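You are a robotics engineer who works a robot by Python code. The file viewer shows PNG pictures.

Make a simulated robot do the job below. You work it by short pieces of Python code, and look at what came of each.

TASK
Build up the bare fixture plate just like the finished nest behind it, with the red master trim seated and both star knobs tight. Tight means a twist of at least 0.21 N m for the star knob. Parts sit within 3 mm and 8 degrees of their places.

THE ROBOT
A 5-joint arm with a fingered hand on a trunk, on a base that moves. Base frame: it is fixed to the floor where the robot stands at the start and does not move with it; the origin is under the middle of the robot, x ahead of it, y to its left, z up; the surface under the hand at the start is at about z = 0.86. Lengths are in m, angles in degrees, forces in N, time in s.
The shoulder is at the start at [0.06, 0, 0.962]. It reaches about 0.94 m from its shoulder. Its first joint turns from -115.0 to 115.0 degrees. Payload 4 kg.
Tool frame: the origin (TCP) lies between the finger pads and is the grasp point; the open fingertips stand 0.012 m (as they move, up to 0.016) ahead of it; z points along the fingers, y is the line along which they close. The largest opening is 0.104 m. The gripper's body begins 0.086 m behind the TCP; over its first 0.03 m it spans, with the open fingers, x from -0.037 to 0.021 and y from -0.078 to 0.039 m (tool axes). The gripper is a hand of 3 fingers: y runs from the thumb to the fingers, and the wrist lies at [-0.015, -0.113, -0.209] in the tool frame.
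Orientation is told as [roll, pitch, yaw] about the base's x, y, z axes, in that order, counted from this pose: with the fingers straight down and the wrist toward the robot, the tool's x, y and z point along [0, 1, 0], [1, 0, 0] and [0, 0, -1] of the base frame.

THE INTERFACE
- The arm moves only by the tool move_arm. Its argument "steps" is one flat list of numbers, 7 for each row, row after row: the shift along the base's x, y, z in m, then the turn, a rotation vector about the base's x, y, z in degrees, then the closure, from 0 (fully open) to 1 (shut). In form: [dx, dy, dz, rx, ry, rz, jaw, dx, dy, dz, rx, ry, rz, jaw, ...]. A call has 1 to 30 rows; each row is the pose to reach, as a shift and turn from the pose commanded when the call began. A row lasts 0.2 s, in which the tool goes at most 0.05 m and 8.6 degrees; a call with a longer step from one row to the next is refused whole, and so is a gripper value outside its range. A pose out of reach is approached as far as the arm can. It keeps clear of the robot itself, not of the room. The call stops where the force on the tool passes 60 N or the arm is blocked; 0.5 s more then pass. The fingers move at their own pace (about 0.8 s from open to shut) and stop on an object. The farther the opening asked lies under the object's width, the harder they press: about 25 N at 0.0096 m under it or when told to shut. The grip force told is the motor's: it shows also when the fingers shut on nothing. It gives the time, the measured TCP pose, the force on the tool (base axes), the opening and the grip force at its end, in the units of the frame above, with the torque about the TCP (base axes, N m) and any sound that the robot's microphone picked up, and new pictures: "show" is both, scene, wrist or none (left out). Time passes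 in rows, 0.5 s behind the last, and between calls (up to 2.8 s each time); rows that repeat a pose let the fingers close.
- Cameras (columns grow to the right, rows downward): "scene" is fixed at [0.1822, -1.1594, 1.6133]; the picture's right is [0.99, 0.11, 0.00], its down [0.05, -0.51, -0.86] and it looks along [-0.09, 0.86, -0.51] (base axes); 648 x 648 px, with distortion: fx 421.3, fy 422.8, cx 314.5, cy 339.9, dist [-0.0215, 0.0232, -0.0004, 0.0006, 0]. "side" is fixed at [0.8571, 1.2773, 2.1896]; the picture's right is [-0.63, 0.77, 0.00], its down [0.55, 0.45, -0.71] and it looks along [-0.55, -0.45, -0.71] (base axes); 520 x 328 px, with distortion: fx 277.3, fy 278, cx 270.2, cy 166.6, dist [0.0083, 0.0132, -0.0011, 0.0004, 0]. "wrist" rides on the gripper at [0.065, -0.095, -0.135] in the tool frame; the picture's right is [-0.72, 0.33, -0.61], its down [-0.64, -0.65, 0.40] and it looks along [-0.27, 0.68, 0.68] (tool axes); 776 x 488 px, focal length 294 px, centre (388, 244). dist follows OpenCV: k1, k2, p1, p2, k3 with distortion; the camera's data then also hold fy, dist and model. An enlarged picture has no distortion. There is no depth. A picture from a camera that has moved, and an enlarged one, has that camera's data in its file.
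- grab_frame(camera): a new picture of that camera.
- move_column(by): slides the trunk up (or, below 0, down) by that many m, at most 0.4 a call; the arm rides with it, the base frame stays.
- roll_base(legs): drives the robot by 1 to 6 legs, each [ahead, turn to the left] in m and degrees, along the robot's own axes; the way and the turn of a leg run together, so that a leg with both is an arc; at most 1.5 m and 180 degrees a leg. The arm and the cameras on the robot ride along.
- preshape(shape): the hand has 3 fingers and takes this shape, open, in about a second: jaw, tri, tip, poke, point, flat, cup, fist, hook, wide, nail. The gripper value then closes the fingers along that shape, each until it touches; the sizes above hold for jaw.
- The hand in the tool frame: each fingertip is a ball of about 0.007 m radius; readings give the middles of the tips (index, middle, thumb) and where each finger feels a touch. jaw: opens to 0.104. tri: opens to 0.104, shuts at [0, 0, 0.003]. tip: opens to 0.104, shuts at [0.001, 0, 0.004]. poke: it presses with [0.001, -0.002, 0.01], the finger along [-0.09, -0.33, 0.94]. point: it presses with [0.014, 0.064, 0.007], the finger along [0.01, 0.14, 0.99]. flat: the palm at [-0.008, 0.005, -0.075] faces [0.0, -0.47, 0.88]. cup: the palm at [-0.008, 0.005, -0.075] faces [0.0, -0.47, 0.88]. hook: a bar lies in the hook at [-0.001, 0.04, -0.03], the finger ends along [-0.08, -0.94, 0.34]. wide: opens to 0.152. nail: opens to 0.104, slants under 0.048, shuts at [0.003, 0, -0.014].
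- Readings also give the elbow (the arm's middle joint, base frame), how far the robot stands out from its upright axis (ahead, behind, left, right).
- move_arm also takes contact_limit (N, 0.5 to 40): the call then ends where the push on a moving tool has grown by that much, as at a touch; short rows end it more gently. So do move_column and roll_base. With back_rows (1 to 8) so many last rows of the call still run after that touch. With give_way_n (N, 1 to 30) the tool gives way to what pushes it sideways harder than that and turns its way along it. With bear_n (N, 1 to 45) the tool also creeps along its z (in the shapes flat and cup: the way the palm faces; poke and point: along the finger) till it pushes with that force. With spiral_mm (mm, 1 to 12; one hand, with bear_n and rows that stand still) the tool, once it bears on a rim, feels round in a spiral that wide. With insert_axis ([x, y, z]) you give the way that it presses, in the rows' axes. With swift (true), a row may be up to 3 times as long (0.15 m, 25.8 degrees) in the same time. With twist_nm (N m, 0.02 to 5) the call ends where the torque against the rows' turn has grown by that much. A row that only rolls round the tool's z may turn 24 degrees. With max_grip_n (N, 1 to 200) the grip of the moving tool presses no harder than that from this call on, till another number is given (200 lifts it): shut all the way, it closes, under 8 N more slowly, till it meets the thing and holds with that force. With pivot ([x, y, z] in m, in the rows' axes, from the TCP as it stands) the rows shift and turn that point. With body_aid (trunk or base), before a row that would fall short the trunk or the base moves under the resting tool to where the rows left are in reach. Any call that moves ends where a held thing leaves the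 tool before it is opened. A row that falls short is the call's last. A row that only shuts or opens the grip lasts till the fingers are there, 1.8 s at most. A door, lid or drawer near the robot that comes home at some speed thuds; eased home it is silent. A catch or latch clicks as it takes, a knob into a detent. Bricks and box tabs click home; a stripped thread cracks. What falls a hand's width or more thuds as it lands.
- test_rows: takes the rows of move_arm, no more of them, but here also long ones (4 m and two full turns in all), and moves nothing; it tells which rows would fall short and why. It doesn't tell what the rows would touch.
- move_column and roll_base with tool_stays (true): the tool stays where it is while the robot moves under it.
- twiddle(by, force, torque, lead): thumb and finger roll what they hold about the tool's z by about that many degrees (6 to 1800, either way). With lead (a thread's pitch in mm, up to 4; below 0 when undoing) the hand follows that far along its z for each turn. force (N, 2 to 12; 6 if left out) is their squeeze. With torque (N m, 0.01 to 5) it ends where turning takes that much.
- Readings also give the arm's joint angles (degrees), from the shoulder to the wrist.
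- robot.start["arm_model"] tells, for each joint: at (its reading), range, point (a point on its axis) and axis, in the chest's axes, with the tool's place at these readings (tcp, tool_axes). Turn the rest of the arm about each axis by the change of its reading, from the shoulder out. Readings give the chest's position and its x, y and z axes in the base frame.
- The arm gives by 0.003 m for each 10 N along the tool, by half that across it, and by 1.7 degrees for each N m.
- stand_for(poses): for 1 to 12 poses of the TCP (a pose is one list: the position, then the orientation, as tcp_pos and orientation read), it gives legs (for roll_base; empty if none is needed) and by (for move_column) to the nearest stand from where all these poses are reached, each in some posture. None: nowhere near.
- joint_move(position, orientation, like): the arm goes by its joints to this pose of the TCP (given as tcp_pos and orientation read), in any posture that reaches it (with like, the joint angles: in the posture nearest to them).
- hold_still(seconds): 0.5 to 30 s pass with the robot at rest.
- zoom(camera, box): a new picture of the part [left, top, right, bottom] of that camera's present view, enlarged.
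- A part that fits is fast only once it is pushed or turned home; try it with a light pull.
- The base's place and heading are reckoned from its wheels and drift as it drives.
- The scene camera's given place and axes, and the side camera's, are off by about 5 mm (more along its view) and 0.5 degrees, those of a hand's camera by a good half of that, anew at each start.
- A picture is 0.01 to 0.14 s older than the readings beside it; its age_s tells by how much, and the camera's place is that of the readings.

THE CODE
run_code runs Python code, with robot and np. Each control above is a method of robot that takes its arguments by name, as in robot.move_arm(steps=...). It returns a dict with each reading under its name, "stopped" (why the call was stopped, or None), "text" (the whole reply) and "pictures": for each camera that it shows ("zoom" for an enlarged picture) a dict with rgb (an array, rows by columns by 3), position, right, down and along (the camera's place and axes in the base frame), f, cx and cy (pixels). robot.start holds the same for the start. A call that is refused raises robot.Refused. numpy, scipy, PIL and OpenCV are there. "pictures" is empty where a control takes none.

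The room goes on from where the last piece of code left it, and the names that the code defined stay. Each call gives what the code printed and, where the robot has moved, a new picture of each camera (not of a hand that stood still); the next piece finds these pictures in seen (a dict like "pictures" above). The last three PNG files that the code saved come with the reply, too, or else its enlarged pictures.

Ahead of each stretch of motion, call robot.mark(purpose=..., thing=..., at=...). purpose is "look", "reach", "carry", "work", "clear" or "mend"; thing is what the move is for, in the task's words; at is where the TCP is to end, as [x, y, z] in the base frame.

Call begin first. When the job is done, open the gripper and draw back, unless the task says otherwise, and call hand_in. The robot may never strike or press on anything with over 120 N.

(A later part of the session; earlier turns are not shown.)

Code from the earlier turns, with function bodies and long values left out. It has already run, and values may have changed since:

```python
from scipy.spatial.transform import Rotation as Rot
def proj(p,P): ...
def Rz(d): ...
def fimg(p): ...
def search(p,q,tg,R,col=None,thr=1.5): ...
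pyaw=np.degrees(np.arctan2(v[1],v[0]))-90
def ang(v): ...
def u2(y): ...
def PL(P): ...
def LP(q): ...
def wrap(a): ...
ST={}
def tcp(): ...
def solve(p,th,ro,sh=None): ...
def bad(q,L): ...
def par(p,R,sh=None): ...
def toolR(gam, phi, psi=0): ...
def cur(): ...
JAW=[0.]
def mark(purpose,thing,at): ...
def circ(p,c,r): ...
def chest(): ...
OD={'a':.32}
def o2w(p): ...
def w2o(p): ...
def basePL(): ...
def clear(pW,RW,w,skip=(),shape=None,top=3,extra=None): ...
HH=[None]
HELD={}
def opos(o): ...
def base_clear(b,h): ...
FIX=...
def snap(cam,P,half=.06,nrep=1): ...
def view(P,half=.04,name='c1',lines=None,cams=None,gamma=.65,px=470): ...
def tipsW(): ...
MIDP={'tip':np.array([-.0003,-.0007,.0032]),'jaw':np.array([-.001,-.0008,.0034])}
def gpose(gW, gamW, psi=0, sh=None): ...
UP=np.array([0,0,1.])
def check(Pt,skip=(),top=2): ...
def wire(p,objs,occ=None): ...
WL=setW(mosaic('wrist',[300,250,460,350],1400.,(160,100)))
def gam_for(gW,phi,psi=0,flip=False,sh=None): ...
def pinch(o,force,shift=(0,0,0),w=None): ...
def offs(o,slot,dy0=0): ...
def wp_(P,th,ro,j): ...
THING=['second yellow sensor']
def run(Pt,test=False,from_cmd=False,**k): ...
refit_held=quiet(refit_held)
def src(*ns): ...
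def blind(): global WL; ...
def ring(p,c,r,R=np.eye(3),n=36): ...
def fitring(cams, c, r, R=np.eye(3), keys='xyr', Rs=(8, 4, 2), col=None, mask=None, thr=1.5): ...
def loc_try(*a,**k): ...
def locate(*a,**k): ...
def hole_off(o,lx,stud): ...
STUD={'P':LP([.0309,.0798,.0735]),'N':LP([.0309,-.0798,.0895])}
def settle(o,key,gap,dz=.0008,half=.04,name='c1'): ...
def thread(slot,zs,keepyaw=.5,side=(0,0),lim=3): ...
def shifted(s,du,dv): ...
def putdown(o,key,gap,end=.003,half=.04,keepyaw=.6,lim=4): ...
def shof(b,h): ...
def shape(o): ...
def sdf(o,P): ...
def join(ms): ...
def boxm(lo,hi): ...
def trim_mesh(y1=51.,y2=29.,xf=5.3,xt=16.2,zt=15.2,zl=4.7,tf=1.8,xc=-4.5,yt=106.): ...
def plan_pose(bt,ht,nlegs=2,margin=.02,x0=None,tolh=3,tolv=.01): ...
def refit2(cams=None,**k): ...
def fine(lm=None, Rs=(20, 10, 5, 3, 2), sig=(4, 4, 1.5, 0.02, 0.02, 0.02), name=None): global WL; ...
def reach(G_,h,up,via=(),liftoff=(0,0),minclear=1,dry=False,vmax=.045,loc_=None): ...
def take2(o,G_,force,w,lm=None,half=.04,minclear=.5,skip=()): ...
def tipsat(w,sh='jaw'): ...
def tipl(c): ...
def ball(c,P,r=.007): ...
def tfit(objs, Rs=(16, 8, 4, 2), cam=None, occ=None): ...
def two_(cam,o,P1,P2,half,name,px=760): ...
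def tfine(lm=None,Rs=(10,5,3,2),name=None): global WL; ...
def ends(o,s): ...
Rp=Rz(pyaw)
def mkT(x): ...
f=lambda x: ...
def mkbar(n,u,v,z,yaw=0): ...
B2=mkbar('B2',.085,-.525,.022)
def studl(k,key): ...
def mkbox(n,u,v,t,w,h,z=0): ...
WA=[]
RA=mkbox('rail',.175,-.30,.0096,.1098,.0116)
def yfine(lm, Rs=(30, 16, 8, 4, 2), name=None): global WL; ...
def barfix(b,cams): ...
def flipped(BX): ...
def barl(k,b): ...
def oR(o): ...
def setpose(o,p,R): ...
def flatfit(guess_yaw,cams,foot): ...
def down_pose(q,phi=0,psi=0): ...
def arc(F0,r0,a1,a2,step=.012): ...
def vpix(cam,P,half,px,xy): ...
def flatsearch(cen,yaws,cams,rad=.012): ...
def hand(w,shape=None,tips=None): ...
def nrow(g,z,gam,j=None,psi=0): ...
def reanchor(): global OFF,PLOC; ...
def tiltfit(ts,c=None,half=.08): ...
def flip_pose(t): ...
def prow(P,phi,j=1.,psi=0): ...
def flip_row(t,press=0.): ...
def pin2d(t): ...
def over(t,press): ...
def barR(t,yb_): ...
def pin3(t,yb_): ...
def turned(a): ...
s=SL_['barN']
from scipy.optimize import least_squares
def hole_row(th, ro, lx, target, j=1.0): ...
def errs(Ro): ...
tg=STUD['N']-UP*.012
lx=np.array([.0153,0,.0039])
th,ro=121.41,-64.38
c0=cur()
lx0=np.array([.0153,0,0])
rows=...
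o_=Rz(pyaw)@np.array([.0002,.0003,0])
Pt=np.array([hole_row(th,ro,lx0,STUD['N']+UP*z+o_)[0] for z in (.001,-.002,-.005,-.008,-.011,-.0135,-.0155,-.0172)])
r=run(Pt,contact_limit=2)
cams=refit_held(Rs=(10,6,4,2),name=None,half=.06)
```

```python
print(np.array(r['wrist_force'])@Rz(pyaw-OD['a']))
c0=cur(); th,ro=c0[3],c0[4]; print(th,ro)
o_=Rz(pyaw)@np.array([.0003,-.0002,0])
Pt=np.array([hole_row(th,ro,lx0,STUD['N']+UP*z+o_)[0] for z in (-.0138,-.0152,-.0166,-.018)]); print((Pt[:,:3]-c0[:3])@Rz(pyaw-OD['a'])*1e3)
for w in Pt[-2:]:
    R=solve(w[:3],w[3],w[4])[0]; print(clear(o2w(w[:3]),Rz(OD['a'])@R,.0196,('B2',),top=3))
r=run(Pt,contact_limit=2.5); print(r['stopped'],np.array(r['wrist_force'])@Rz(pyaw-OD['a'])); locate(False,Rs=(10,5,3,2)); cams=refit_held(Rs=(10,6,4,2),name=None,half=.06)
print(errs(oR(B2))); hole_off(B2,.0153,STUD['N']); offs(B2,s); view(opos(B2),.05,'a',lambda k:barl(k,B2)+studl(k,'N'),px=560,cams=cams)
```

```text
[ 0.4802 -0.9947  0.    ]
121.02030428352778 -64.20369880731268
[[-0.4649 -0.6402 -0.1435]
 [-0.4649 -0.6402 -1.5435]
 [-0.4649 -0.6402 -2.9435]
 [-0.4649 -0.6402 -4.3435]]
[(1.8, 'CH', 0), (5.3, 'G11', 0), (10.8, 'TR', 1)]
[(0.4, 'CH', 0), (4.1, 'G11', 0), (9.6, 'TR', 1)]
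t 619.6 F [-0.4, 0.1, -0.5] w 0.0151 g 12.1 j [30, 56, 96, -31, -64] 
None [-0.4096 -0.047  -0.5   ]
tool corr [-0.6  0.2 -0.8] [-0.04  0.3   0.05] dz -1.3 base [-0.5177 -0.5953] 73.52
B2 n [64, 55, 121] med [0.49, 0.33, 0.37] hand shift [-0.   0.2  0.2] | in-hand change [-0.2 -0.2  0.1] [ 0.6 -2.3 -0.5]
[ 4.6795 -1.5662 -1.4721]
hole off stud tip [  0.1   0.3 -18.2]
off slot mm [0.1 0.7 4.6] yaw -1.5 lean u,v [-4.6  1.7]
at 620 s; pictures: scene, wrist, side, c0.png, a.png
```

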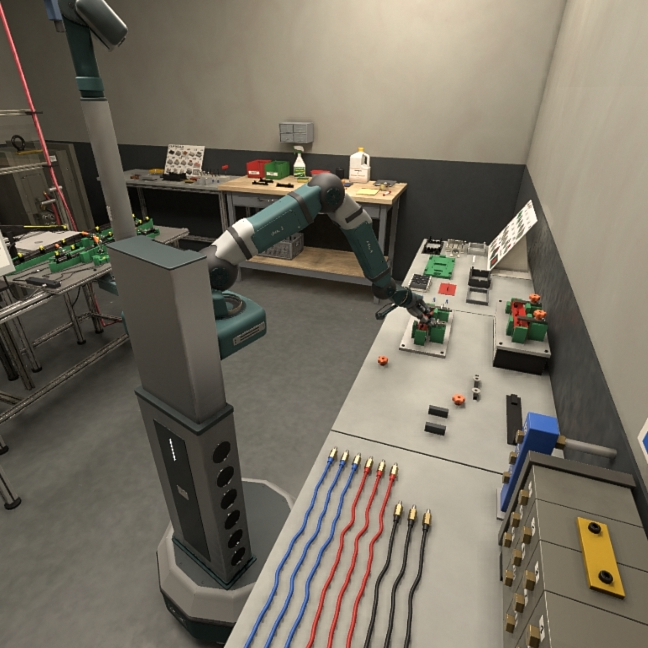

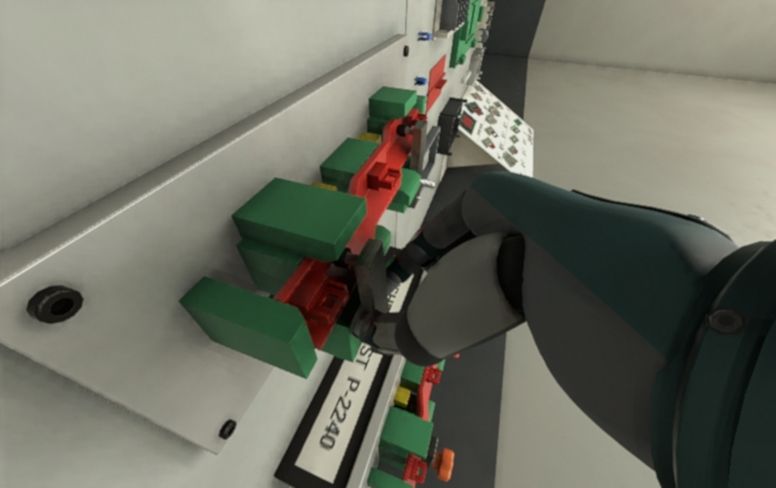

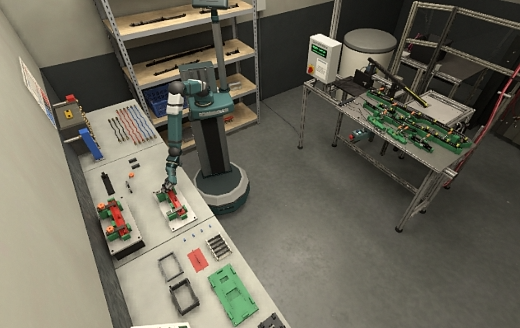

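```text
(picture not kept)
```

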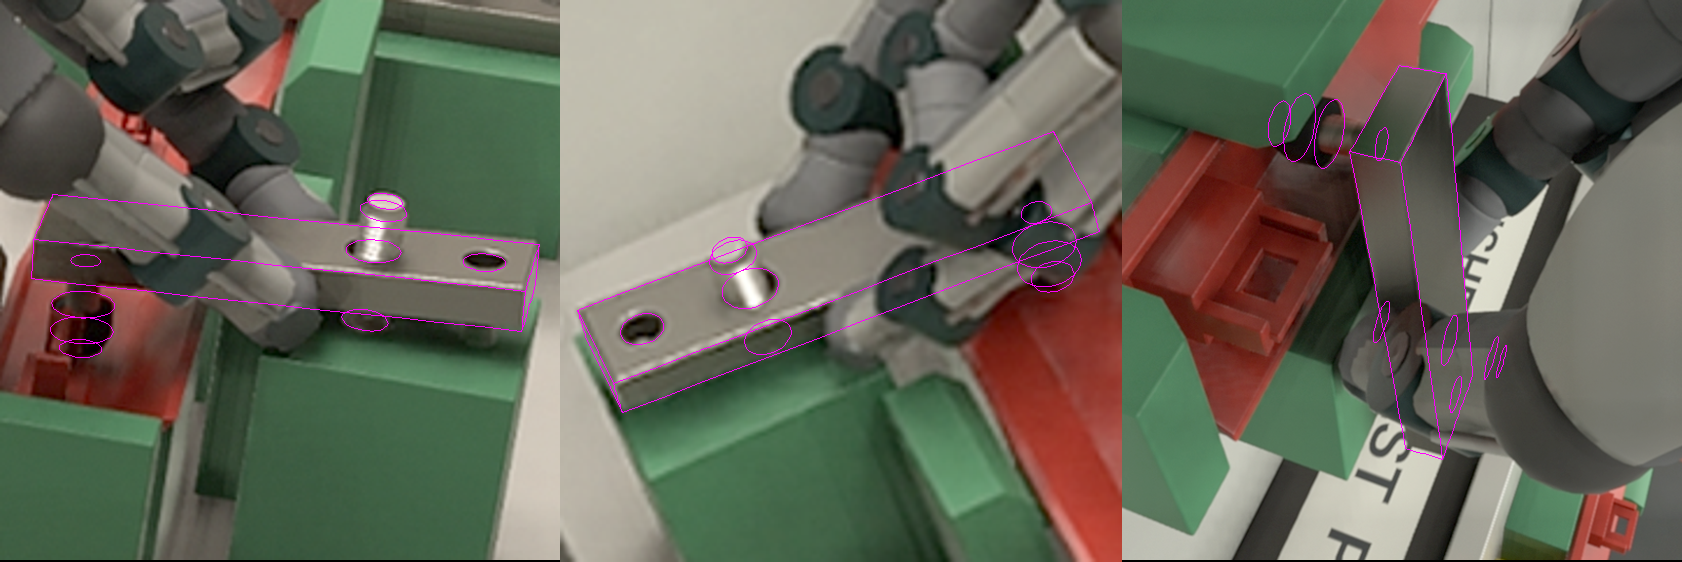

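```python
ok=settle(B2,'barN',.027,dz=.001,half=.05); print(ok, errs(oR(B2)))
```

```text
t 620.7 F [0.0, -0.1, -0.3] w 0.0256 g 0.0 j [30, 56, 96, -30, -64] 
tool corr [0.9 0.5 0.3] [ 0.01  0.14 -0.09] dz -0.8 base [-0.5178 -0.5939] 73.42
B2 n [70, 59, 132] med [0.32, 0.45, 0.27] hand shift [0.2 0.  0.3]
off slot mm [0.8 0.4 0.1] yaw -1.9 lean u,v [-0.2 -0.1]
True [ 0.      0.     -1.9349]
at 621 s; pictures: scene, wrist, side, c0.png, c1.png
```

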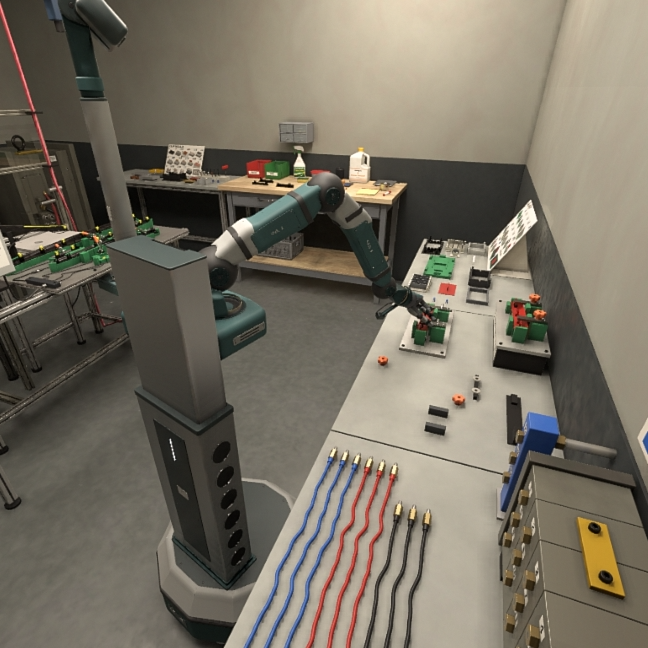

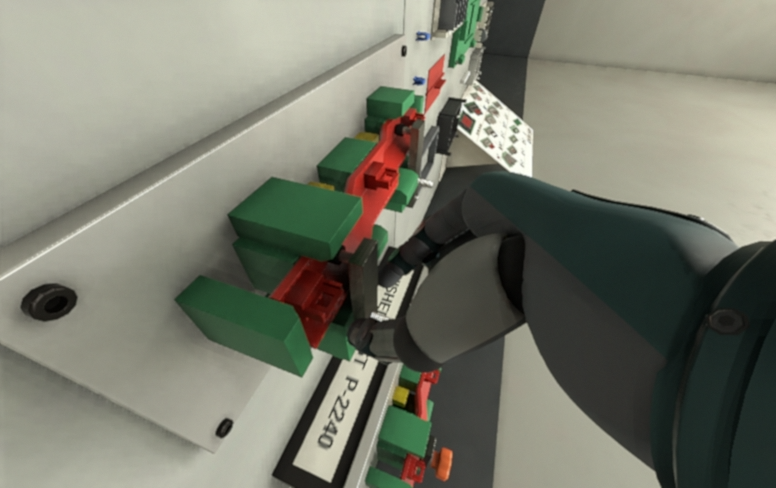

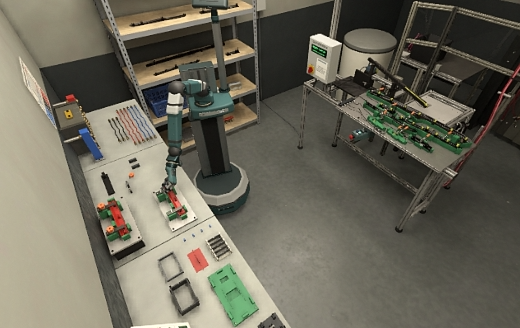

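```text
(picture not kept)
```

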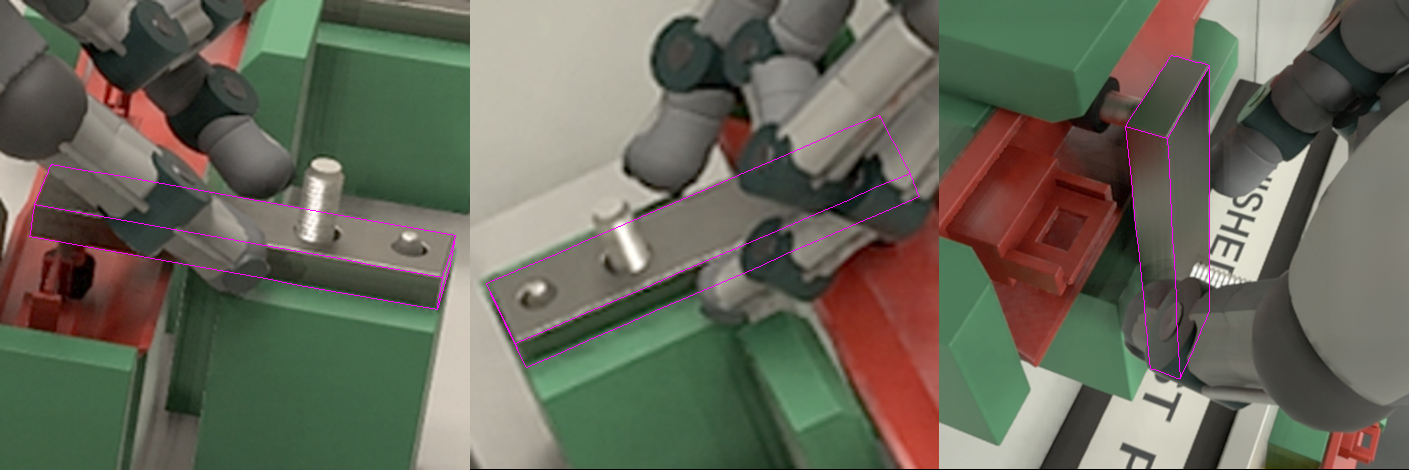

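```python
for n in ['down_pose','stand_of','plan_base','plan_pose','plan_transit','drive_check','drive','basePL','bad','solve','par','nrow','tfine','yfine','fitring','ring','circ','view','snap','attach','held_obj','tipgap','cl','rel']:
    try: src(n)
    except Exception as e: print(n,e)
print(basePL(), PL(o2w(chest()[0])), WA, {k:FIX[k] for k in ('K1','K2','wrail','studN','bar1','bar2')})
```

```text
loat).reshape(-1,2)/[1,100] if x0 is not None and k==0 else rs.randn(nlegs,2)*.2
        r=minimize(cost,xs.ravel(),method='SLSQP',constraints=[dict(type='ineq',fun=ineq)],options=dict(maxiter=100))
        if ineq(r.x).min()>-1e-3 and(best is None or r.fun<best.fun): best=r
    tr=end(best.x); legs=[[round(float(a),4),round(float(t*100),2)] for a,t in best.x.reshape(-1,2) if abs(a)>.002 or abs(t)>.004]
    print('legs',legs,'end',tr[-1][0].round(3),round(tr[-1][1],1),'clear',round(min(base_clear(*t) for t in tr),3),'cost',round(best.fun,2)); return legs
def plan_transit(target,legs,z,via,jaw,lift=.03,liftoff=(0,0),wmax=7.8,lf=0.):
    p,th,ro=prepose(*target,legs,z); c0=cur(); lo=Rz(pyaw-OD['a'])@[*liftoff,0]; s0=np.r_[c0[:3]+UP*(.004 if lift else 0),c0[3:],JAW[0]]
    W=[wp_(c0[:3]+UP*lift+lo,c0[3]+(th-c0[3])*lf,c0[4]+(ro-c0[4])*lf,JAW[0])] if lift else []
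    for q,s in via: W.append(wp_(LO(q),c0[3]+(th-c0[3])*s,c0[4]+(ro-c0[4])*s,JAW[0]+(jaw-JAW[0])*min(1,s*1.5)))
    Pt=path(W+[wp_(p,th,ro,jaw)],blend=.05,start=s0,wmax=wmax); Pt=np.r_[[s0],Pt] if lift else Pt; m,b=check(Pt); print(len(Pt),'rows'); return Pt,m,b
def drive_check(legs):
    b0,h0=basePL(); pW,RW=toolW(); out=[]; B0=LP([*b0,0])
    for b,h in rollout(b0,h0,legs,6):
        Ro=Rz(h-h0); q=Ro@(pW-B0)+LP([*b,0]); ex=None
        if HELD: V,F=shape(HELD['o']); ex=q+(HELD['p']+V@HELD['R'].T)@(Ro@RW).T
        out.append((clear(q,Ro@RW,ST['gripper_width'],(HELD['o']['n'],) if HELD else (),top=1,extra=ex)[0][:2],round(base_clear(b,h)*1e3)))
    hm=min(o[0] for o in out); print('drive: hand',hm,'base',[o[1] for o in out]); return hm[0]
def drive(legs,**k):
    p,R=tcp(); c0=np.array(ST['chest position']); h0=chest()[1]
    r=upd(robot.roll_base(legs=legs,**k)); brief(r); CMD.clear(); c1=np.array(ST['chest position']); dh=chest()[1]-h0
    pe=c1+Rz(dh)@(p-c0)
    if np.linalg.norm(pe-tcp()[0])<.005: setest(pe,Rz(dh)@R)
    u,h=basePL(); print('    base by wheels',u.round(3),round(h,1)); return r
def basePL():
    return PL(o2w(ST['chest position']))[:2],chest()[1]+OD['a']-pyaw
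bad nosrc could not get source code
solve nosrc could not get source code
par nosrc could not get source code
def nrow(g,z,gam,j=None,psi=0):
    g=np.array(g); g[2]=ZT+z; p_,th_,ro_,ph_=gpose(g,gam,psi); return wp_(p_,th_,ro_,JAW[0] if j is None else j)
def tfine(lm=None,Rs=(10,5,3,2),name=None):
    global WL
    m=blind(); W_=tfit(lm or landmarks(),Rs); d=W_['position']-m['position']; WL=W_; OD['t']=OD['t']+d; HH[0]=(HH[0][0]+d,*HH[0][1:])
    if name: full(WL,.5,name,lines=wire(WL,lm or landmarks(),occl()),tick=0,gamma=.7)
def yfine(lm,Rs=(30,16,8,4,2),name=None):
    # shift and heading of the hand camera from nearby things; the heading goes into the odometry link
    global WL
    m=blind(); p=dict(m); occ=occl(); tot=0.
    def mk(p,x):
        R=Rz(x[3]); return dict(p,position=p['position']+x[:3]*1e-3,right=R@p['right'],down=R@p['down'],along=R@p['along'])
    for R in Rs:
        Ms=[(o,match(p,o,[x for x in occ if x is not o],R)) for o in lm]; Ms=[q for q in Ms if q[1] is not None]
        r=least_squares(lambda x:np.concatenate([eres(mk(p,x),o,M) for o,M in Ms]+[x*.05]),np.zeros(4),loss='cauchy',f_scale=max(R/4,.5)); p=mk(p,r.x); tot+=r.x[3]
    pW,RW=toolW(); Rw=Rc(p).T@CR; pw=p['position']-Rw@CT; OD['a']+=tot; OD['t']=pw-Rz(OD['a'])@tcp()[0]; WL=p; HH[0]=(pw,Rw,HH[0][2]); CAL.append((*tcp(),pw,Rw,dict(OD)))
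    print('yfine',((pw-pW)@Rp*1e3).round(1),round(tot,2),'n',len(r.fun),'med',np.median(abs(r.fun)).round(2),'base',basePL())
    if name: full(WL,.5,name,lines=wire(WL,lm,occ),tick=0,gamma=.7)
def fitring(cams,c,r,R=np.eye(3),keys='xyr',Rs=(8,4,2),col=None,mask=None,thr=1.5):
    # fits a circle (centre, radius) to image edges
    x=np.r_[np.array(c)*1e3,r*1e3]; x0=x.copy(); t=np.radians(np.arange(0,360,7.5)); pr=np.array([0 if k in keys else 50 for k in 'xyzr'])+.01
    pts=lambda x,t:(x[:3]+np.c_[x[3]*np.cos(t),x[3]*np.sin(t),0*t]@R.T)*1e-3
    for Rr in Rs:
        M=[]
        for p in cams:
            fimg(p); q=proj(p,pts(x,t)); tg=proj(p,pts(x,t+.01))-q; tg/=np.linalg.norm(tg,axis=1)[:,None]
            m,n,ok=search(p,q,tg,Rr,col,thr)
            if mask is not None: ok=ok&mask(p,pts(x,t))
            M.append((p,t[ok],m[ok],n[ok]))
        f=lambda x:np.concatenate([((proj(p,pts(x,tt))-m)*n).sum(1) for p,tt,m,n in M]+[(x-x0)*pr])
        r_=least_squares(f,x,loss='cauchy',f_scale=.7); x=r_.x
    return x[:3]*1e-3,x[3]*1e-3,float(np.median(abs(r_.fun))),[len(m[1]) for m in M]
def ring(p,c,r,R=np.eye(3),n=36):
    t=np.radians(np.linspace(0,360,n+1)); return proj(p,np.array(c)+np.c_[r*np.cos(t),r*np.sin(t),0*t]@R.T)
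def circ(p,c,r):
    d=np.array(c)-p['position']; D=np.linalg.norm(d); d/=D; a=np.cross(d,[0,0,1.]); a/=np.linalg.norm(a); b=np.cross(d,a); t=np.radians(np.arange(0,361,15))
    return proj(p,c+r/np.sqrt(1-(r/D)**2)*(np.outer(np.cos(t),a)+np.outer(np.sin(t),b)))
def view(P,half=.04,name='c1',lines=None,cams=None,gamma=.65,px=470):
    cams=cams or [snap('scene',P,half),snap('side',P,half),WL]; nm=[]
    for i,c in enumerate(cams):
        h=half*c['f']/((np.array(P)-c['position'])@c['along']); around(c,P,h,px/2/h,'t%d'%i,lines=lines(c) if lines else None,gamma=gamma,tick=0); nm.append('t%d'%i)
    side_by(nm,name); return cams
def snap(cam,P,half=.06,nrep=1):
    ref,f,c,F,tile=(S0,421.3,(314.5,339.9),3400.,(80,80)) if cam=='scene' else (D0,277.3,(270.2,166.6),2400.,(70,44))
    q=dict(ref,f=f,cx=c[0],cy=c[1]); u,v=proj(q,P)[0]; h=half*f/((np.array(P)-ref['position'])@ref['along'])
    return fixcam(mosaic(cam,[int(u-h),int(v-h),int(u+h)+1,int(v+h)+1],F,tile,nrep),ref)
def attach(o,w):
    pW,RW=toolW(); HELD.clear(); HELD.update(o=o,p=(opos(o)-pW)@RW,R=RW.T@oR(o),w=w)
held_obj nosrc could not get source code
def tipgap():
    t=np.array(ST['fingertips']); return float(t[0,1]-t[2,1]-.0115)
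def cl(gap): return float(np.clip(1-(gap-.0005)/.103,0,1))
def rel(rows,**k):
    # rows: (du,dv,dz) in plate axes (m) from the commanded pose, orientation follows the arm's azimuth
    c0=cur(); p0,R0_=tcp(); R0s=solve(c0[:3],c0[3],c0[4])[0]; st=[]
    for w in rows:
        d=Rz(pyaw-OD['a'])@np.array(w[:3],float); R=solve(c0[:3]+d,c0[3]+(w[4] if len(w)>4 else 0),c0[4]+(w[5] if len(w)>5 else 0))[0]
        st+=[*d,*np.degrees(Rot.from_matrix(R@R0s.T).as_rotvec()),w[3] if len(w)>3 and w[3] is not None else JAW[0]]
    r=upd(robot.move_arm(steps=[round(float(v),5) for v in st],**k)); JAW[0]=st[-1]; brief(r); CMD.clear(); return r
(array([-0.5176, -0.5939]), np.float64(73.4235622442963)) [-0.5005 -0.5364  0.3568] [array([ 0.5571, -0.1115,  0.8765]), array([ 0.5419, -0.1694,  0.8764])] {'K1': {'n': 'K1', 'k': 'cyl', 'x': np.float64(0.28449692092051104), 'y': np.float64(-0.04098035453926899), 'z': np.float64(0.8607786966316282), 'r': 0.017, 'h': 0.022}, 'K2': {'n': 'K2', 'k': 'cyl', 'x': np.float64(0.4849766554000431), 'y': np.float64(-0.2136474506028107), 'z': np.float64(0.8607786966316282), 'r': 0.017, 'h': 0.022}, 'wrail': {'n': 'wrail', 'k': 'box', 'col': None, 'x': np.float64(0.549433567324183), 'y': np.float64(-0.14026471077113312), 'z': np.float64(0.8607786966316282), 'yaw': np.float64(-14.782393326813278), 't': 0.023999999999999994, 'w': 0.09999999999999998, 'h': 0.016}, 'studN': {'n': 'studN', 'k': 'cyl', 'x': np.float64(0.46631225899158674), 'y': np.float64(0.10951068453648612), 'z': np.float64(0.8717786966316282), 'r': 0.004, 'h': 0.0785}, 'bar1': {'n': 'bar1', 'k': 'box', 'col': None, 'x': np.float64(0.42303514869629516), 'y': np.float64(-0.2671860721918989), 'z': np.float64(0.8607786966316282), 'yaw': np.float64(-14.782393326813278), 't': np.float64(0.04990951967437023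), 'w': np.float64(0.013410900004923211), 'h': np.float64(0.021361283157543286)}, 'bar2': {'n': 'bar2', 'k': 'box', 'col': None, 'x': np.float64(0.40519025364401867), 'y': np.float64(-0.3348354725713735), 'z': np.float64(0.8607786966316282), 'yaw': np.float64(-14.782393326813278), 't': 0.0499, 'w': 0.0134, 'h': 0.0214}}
at 621 s; pictures: none, as the robot has not moved
```

```python
for n in ['down_pose','stand_of','plan_base','plan_pose','prepose']:
    try: src(n)
    except Exception as e: print(n,e)
def shof(b,h,z=None):
    # shoulder (odometry frame) and heading for a base at plate coords b, heading h
    q=w2o(LP([*b,0]))+Rz(h+pyaw-OD['a'])@[.06,0,0]; q[2]=z or chest()[0][2]; return q,h+pyaw-OD['a']
print(shof(*basePL()),chest())
TG={'wA':WA[0]-UP*.002,'wB':WA[1]-UP*.002,'K1':LP([-.1065,-.2716,.017]),'K2':LP([.1314,-.3874,.017]),'N':STUD['N']+UP*.005,'P':STUD['P']+UP*.005}
def tab(b,h):
    sh=shof(b,h); out=[]
    for k,g in TG.items():
        try:
            ga=gam_for(g,0,sh=sh); R=toolR(ga-OD['a'],0,0); p=w2o(g)-R@MIDP['tip']; th,ro,res=par(p,R,sh); R_,q,L,az=solve(p,th,ro,sh); out.append('%s g%.0f L%.3f j%s%s'%(k,wrap(ga-pyaw),L,np.round(q).astype(int).tolist(),bad(q,L) or ''))
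        except Exception as e: out.append(k+' '+str(e)[:20])
    print(np.round(b,3),h,'bc %.3f'%base_clear(np.array(b),h)); print('   '+'\n   '.join(out))
b0,h0=basePL()
for d in (0,.04,.07,.10): tab(b0+d*u2(h0+3)[:2],h0+6*(d>0))
tab(np.array([-.479,-.165]),85)
```

```text
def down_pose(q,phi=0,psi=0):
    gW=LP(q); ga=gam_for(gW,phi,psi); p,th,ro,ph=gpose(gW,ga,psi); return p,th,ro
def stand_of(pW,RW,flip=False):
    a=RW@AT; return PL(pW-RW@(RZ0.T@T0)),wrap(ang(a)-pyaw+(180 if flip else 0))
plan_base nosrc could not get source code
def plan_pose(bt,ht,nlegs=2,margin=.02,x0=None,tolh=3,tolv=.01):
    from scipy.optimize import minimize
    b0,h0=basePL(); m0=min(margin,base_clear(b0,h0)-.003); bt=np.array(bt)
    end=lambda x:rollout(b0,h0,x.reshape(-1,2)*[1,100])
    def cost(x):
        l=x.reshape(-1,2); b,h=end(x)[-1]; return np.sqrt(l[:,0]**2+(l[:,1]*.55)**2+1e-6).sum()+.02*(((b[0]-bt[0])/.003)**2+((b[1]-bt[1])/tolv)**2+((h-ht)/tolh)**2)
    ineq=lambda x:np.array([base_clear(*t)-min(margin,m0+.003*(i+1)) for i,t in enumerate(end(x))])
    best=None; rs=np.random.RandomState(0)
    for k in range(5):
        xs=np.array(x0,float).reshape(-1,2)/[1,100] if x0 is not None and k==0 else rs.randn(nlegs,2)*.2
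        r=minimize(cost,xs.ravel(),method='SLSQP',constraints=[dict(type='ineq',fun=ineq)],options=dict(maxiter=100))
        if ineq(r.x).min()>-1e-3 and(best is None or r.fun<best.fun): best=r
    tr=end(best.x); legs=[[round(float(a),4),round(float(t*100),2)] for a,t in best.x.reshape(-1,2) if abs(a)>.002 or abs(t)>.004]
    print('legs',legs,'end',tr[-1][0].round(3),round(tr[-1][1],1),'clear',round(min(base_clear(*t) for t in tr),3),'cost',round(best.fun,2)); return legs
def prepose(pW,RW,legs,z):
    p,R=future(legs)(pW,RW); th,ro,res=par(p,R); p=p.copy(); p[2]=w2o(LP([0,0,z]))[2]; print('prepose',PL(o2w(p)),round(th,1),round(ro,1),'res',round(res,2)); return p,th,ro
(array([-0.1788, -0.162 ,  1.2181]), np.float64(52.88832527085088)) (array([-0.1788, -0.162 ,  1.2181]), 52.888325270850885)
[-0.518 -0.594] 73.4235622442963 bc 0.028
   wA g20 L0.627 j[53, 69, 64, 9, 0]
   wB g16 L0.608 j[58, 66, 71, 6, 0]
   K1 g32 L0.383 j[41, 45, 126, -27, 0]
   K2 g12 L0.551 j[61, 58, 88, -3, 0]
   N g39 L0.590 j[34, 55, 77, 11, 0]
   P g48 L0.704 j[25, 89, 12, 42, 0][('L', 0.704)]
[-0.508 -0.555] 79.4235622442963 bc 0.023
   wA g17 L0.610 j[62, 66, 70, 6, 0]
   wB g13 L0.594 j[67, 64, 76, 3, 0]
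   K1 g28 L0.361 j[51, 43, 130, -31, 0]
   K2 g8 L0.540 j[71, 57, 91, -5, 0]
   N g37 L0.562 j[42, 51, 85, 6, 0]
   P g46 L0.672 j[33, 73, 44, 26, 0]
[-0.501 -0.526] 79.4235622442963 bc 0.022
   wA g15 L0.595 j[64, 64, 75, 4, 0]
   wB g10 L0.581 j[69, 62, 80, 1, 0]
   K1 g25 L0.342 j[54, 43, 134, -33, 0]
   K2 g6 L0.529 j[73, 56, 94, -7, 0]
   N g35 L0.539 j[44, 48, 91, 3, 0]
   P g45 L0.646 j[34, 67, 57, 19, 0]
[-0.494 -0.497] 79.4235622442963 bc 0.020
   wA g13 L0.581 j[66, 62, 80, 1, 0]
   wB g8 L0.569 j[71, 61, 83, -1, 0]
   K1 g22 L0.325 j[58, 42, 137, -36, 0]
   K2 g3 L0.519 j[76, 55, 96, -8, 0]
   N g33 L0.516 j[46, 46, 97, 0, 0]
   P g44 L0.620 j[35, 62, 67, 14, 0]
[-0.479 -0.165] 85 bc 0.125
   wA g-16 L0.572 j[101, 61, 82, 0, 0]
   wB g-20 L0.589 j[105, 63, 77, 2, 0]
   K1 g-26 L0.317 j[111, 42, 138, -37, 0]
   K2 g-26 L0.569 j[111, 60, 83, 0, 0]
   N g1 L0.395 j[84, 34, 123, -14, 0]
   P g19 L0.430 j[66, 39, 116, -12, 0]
at 621 s; pictures: none, as the robot has not moved
```

```python
THING[0]='washer'
cams=[snap('scene',WA[0],.02),snap('side',WA[0],.02)]; print(fitring(cams,WA[0],.0115,keys='xy'),WA[0])
view(WA[0],.02,'a',lambda k:[ring(k,WA[0],.0115),ring(k,WA[0],.0043),ring(k,WA[0]-UP*.004,.0115)],cams=cams,px=500)
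FIX.pop('wrail',None); FIX['rail']=dict(RA,n='rail'); print(RA)
for i in (0,1): FIX['w%d'%i]=dict(n='w%d'%i,k='cyl',x=WA[i][0],y=WA[i][1],z=WA[i][2]-.004,r=.0115,h=.004)
g=WA[0]-UP*.0015; GW=dict(g=g,gam=gam_for(g,0),psi=0,gap=.034)
reach(GW,.022,.045,dry=True)
```

```text
(array([ 0.5571, -0.1116,  0.8765]), np.float64(0.011489513561970805), 0.11019872922501181, [48, 44]) [ 0.5571 -0.1115  0.8765]
{'n': 'rail', 'k': 'box', 'col': None, 'x': np.float64(0.5492252674806014), 'y': np.float64(-0.14050878433236422), 'z': np.float64(0.8607786966316282), 'yaw': np.float64(-14.782393326813278), 't': 0.0096, 'w': np.float64(0.10948987745973415), 'h': 0.0116, 'rx': 0, 'ry': 0}
lean -0.0
clear: B2/4 studN/18 studN/20 studN/22 B2/36 B2/48 CH/64 CH/84 nplate/82 nplate/70 nplate/63 nplate/66 w0/58 w0/28 w0/20 w0/16
at 621 s; pictures: a.png
```

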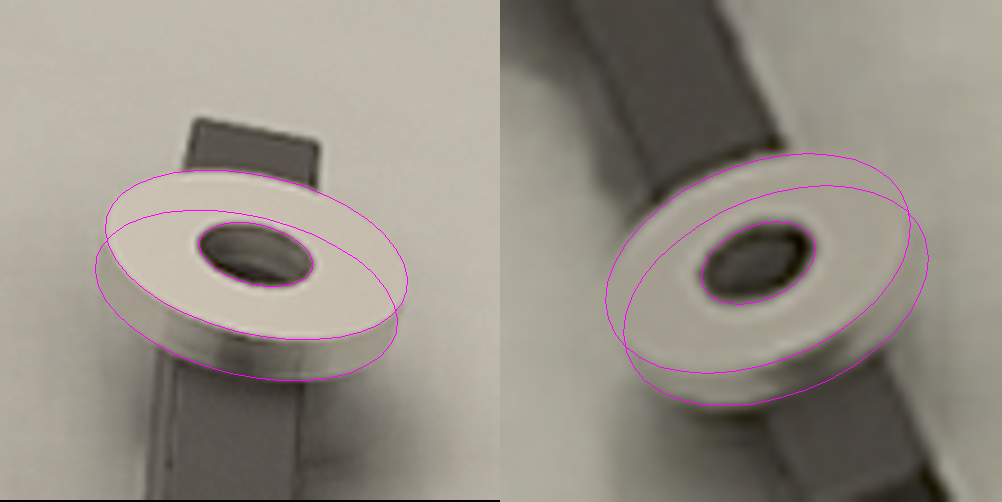

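```python
reach(GW,.022,.045,loc_=blind)
def washl(k,c,R=np.eye(3)): return [ring(k,c,.0115,R),ring(k,c,.0043,R),ring(k,c-R[:,2]*.004,.0115,R)]
def tipl(k): return [circ(k,t,.007) for t in tipsW()[[0,2]]]
cams=[snap('scene',WA[0],.045),snap('side',WA[0],.045),WL]
view(WA[0]+UP*.01,.04,'a',lambda k:washl(k,WA[0])+washl(k,WA[1])+wire(k,[RA])+tipl(k),cams=cams,px=560)
```

```text
lean -0.0
clear: B2/4 studN/18 studN/20 studN/22 B2/36 B2/48 CH/64 CH/84 nplate/82 nplate/70 nplate/63 nplate/66 w0/58 w0/28 w0/20 w0/16
t 624.3 F [0.1, -0.3, 0.0] w 0.0322 g 0.0 j [53, 67, 65, 12, 0]
at 624 s; pictures: scene, wrist, side, a.png
```

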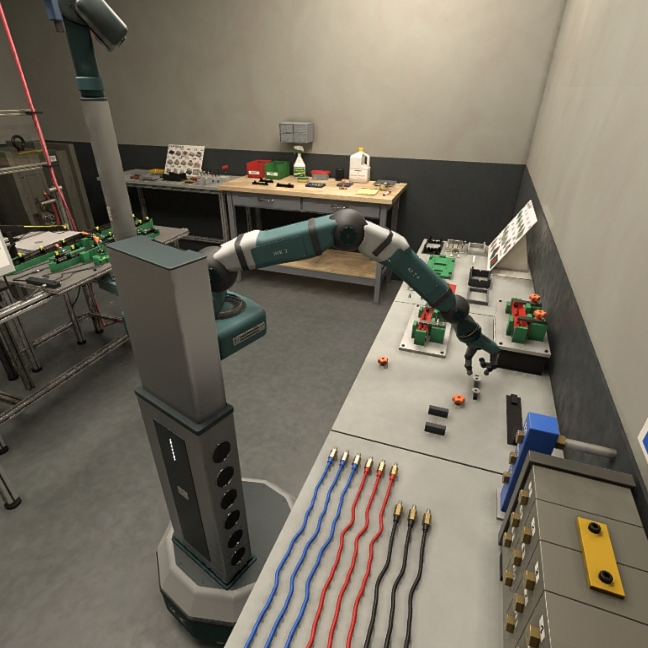

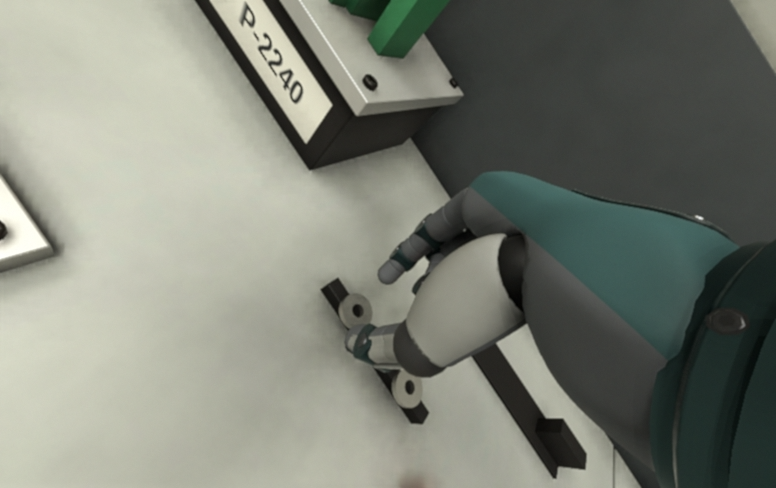

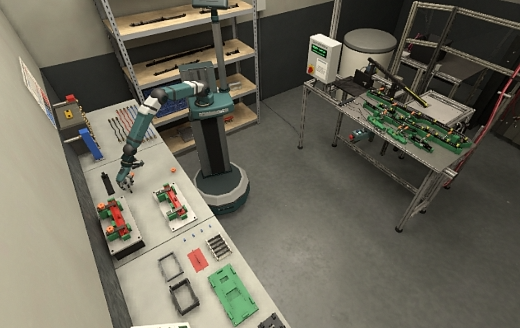

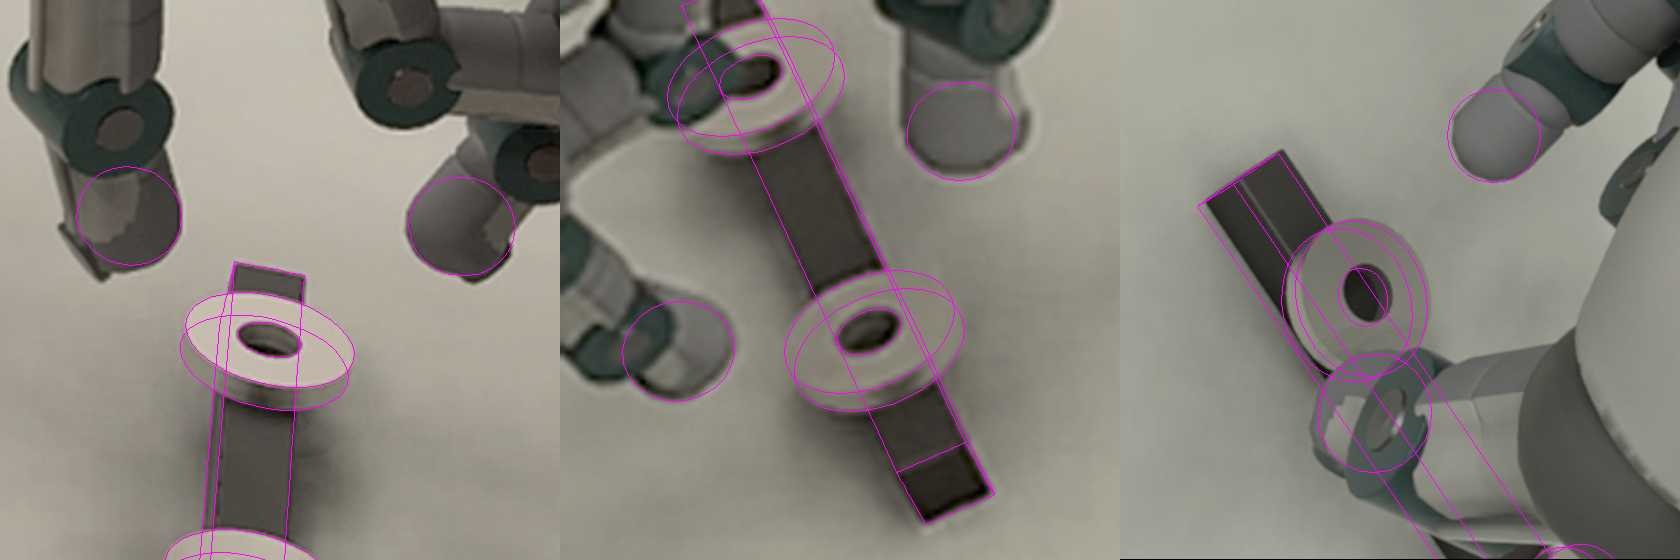

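```python
print(ST['fingertips'])
g=WA[0]-UP*.0019; p,th,ro,ph=gpose(g,gam_for(g,0)); c0=cur(); j=JAW[0]; print((p-c0[:3])*1e3,ph)
Pt=np.array([wp_(p+UP*z,th,ro,j) for z in (.016,.009,.004,.001,0)]); check(Pt)
r=run(Pt,contact_limit=3); blind(); tw=tipsW()[[0,2]]; print(((tw-(WA[0]-UP*.002))@Rz(gam_for(g,0))*1e3).round(1))
cams=[snap('scene',WA[0],.04),snap('side',WA[0],.04),WL]
view(WA[0],.035,'a',lambda k:washl(k,WA[0])+tipl(k),cams=cams,px=560)
```

```text
[[0.0001, 0.0228, 0.0041], [-0.0084, -0.0021, -0.0468], [0.0001, -0.0249, 0.0025]]
[ -0.2378  -0.2283 -22.3257] -1.64590479108415e-07
clear: w0/11 w0/7 w0/5 w0/5 w0/5
t 625.9 F [0.3, -0.4, 0.5] w 0.0322 g 0.1 j [53, 69, 64, 10, 0] 
[[ 23.7   0.6  -1.1]
 [-24.    0.4   0.6]]
at 626 s; pictures: scene, wrist, side, a.png
```

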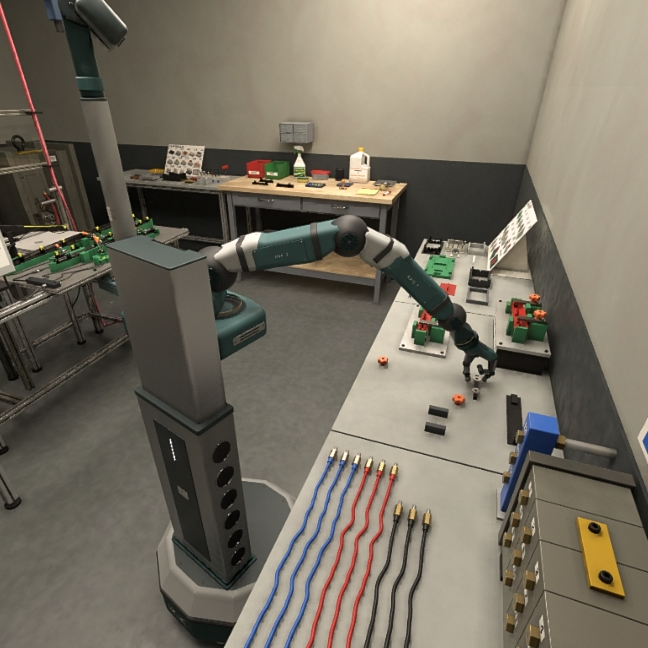

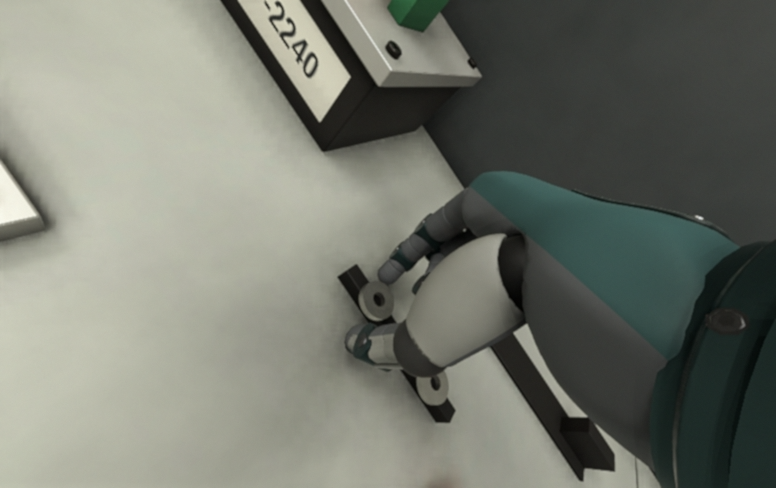

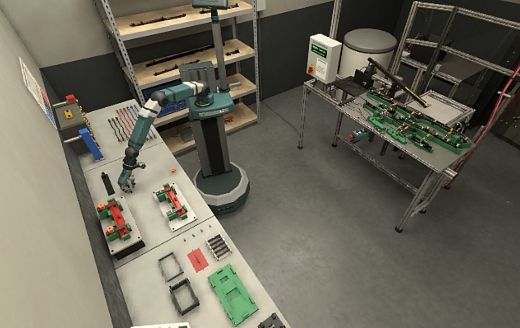

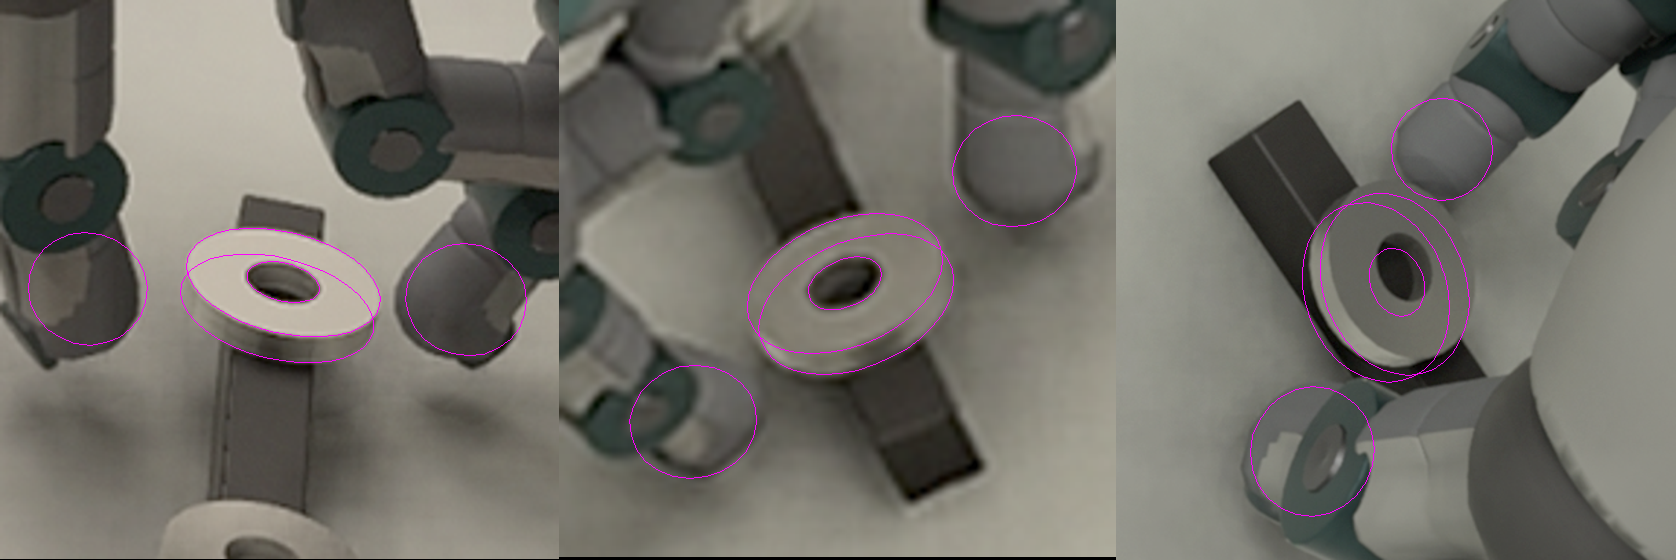

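```python
def ballres(cams,d,Rr=8,M=None):
    # edge matches on the fingertip balls' outlines
    out=[]
    for k in cams:
        fimg(k)
        for t in tipsW()[[0,2]]:
            q=circ(k,t+d,.007)[:-1]; tg=np.roll(q,-1,0)-np.roll(q,1,0); tg/=np.linalg.norm(tg,axis=1)[:,None]
            m,n,ok=search(k,q,tg,Rr,None,1.5); c=q.mean(0); dn=proj(k,t+d-UP*.01)[0]-c; dn/=np.linalg.norm(dn); ok=ok&(((q-c)@dn)/np.linalg.norm(q-c,axis=1)>-.25)
            out.append((k,t,ok,m,n))
    return out
def ringres(k,c,r,R,Rr,d):
    t=np.radians(np.arange(0,360,7.5)); P=lambda t:c+np.c_[r*np.cos(t),r*np.sin(t),0*t]@R.T; fimg(k); q=proj(k,P(t)-d); tg=proj(k,P(t+.01)-d)-q; tg/=np.linalg.norm(tg,axis=1)[:,None]
    m,n,ok=search(k,q,tg,Rr,None,1.5); return (P(t)[ok],m[ok],n[ok])
def handfix(cams,rings,Rs=(14,8,5,3),wb=.5,apply=True):
    # translation of the hand: known rings seen by the hand camera, fingertip balls seen by the fixed ones
    global WL
    d=np.zeros(3)
    for Rr in Rs:
        B=ballres(cams[:2],d,Rr) if wb else []; G=[ringres(WL,c,r,np.eye(3),Rr,d) for c,r in rings]
        f=lambda x:np.concatenate([wb*((circ(k,t+x*1e-3,.007)[:-1]-m)*n).sum(1)[ok] for k,t,ok,m,n in B]+[((proj(WL,P-x*1e-3)-m)*n).sum(1) for P,m,n in G]+[x*.1])
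        r_=least_squares(f,d*1e3,loss='cauchy',f_scale=max(Rr/5,.6)); d=r_.x*1e-3
    print('hand shift',(d@Rp*1e3).round(1),'med',np.median(abs(r_.fun)).round(2),len(r_.fun))
    if apply: OD['t']=OD['t']+d; WL['position']=WL['position']+d; HH[0]=(HH[0][0]+d,*HH[0][1:])
    return d
rg=[(WA[0],.0043),(WA[0],.0115),(WA[1],.0043),(WA[1],.0115)]
handfix(cams,rg,wb=0,apply=False); handfix(cams,rg)
tw=tipsW()[[0,2]]; print(((tw-(WA[0]-UP*.002))@Rz(gam_for(g,0))*1e3).round(1))
view(WA[0],.035,'a',lambda k:washl(k,WA[0])+tipl(k),cams=[cams[0],cams[1],WL],px=560)
```

```text
hand shift [-1.6 -0.9 -0.8] med 0.3 179
hand shift [-1.6 -0.9 -0.9] med 0.41 237
[[ 21.9   0.2  -2. ]
 [-25.8   0.1  -0.4]]
at 626 s; pictures: a.png
```

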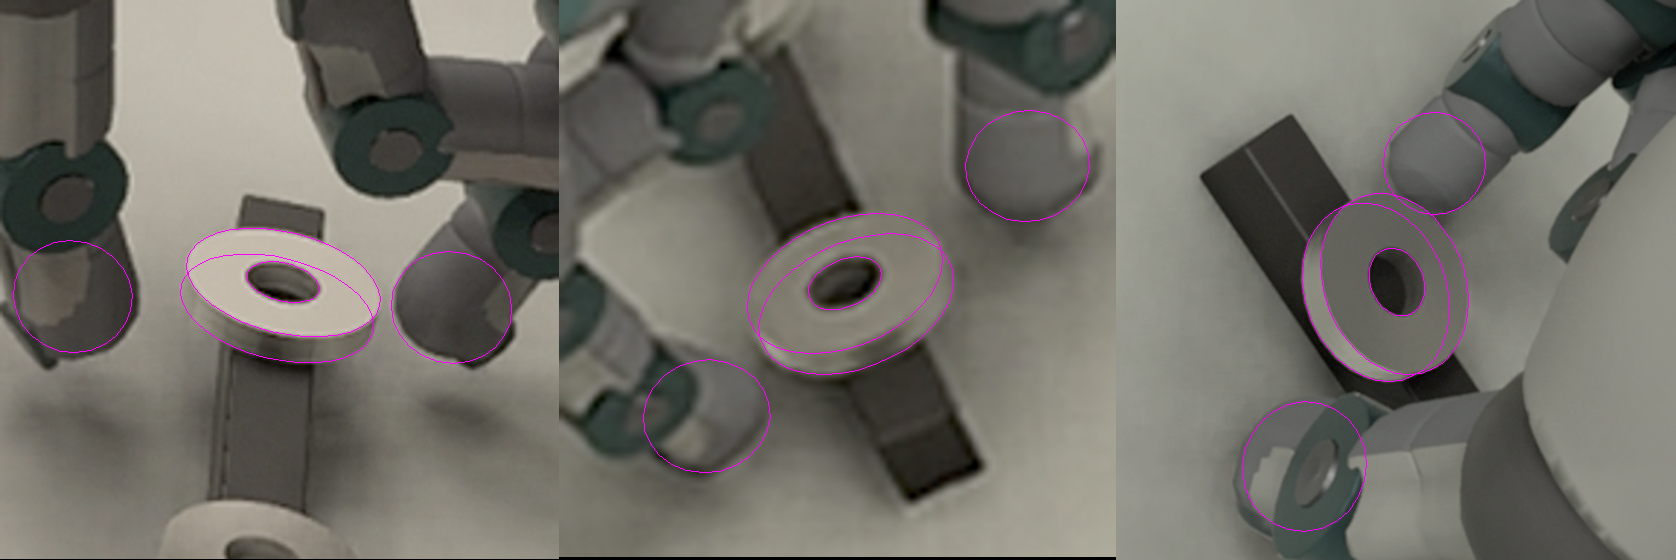

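```python
ga=gam_for(g,0); sh=Rz(ga-OD['a'])@np.array([.0019,-.0001,.001])
def mkwash(n,c): return dict(n=n,k='cyl',x=c[0],y=c[1],z=c[2]-.004,r=.0115,h=.004,yaw=0.,rx=0,ry=0)
FIX.pop('w0'); W0=mkwash('W0',WA[0])
mark('reach','washer',tcp()[0]+sh); r=pinch(W0,6,sh,w=.023); print(ST['touch']); blind()
def washfit(cams,c,R=np.eye(3),Rs=(12,8,5,3),fixtilt=False):
    # top centre and tilt of a washer from its two top rings
    x=np.r_[c*1e3,0,0]; x0=x.copy(); t=np.radians(np.arange(0,360,7.5))
    def pts(x,r,t): Rr=Rot.from_rotvec(np.radians([x[3],x[4],0])).as_matrix()@R; return x[:3]*1e-3+np.c_[r*np.cos(t),r*np.sin(t),0*t]@Rr.T
    for Rr in Rs:
        M=[]
        for p in cams:
            fimg(p)
            for r in (.0043,.0115):
                q=proj(p,pts(x,r,t)); tg=proj(p,pts(x,r,t+.01))-q; tg/=np.linalg.norm(tg,axis=1)[:,None]; m,n,ok=search(p,q,tg,Rr,None,1.5); M.append((p,r,t[ok],m[ok],n[ok]))
        f=lambda x:np.concatenate([((proj(p,pts(x,r,tt))-m)*n).sum(1) for p,r,tt,m,n in M]+[(x-x0)*np.r_[.02,.02,.02,[50 if fixtilt else .1]*2]])
        r_=least_squares(f,x,loss='cauchy',f_scale=.7); x=r_.x
    R2=Rot.from_rotvec(np.radians([x[3],x[4],0])).as_matrix()@R
    print('washer',PL(x[:3]*1e-3),'lean u,v',np.degrees(R2[:,2]@Rp)[:2].round(1),'med',np.median(abs(r_.fun)).round(2),len(r_.fun)); return x[:3]*1e-3,R2
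cams=[snap('scene',WA[0],.04),snap('side',WA[0],.04),WL]; cw,Rw=washfit(cams[:2],WA[0])
handfix(cams,[(cw,.0043),(cw,.0115),(WA[1],.0043),(WA[1],.0115)]); print(((tipsW()[[0,2]]-(cw-UP*.002))@Rz(ga)*1e3).round(1))
view(WA[0],.035,'a',lambda k:washl(k,cw,Rw)+tipl(k),cams=cams,px=560)
```

```text
t 627.8 F [-0.5, 0.3, -0.7] w 0.019 g 5.9 j [53, 69, 63, 10, 0] 
    tips [[-0.0002, 0.0133, 0.004], [-0.0077, -0.0022, -0.0547], [-0.0002, -0.0173, 0.002]]
[[-0.0004, 0.0089, 0.0046], None, [0.0001, -0.0119, 0.0031]]
washer [ 0.1744 -0.2704  0.0168] lean u,v [1.1 1.1] med 0.11 188
hand shift [ 0.7 -0.7  0.8] med 0.37 226
[[ 15.4  -1.   -1.2]
 [-15.2  -1.1   0.8]]
at 628 s; pictures: scene, wrist, side, a.png
```

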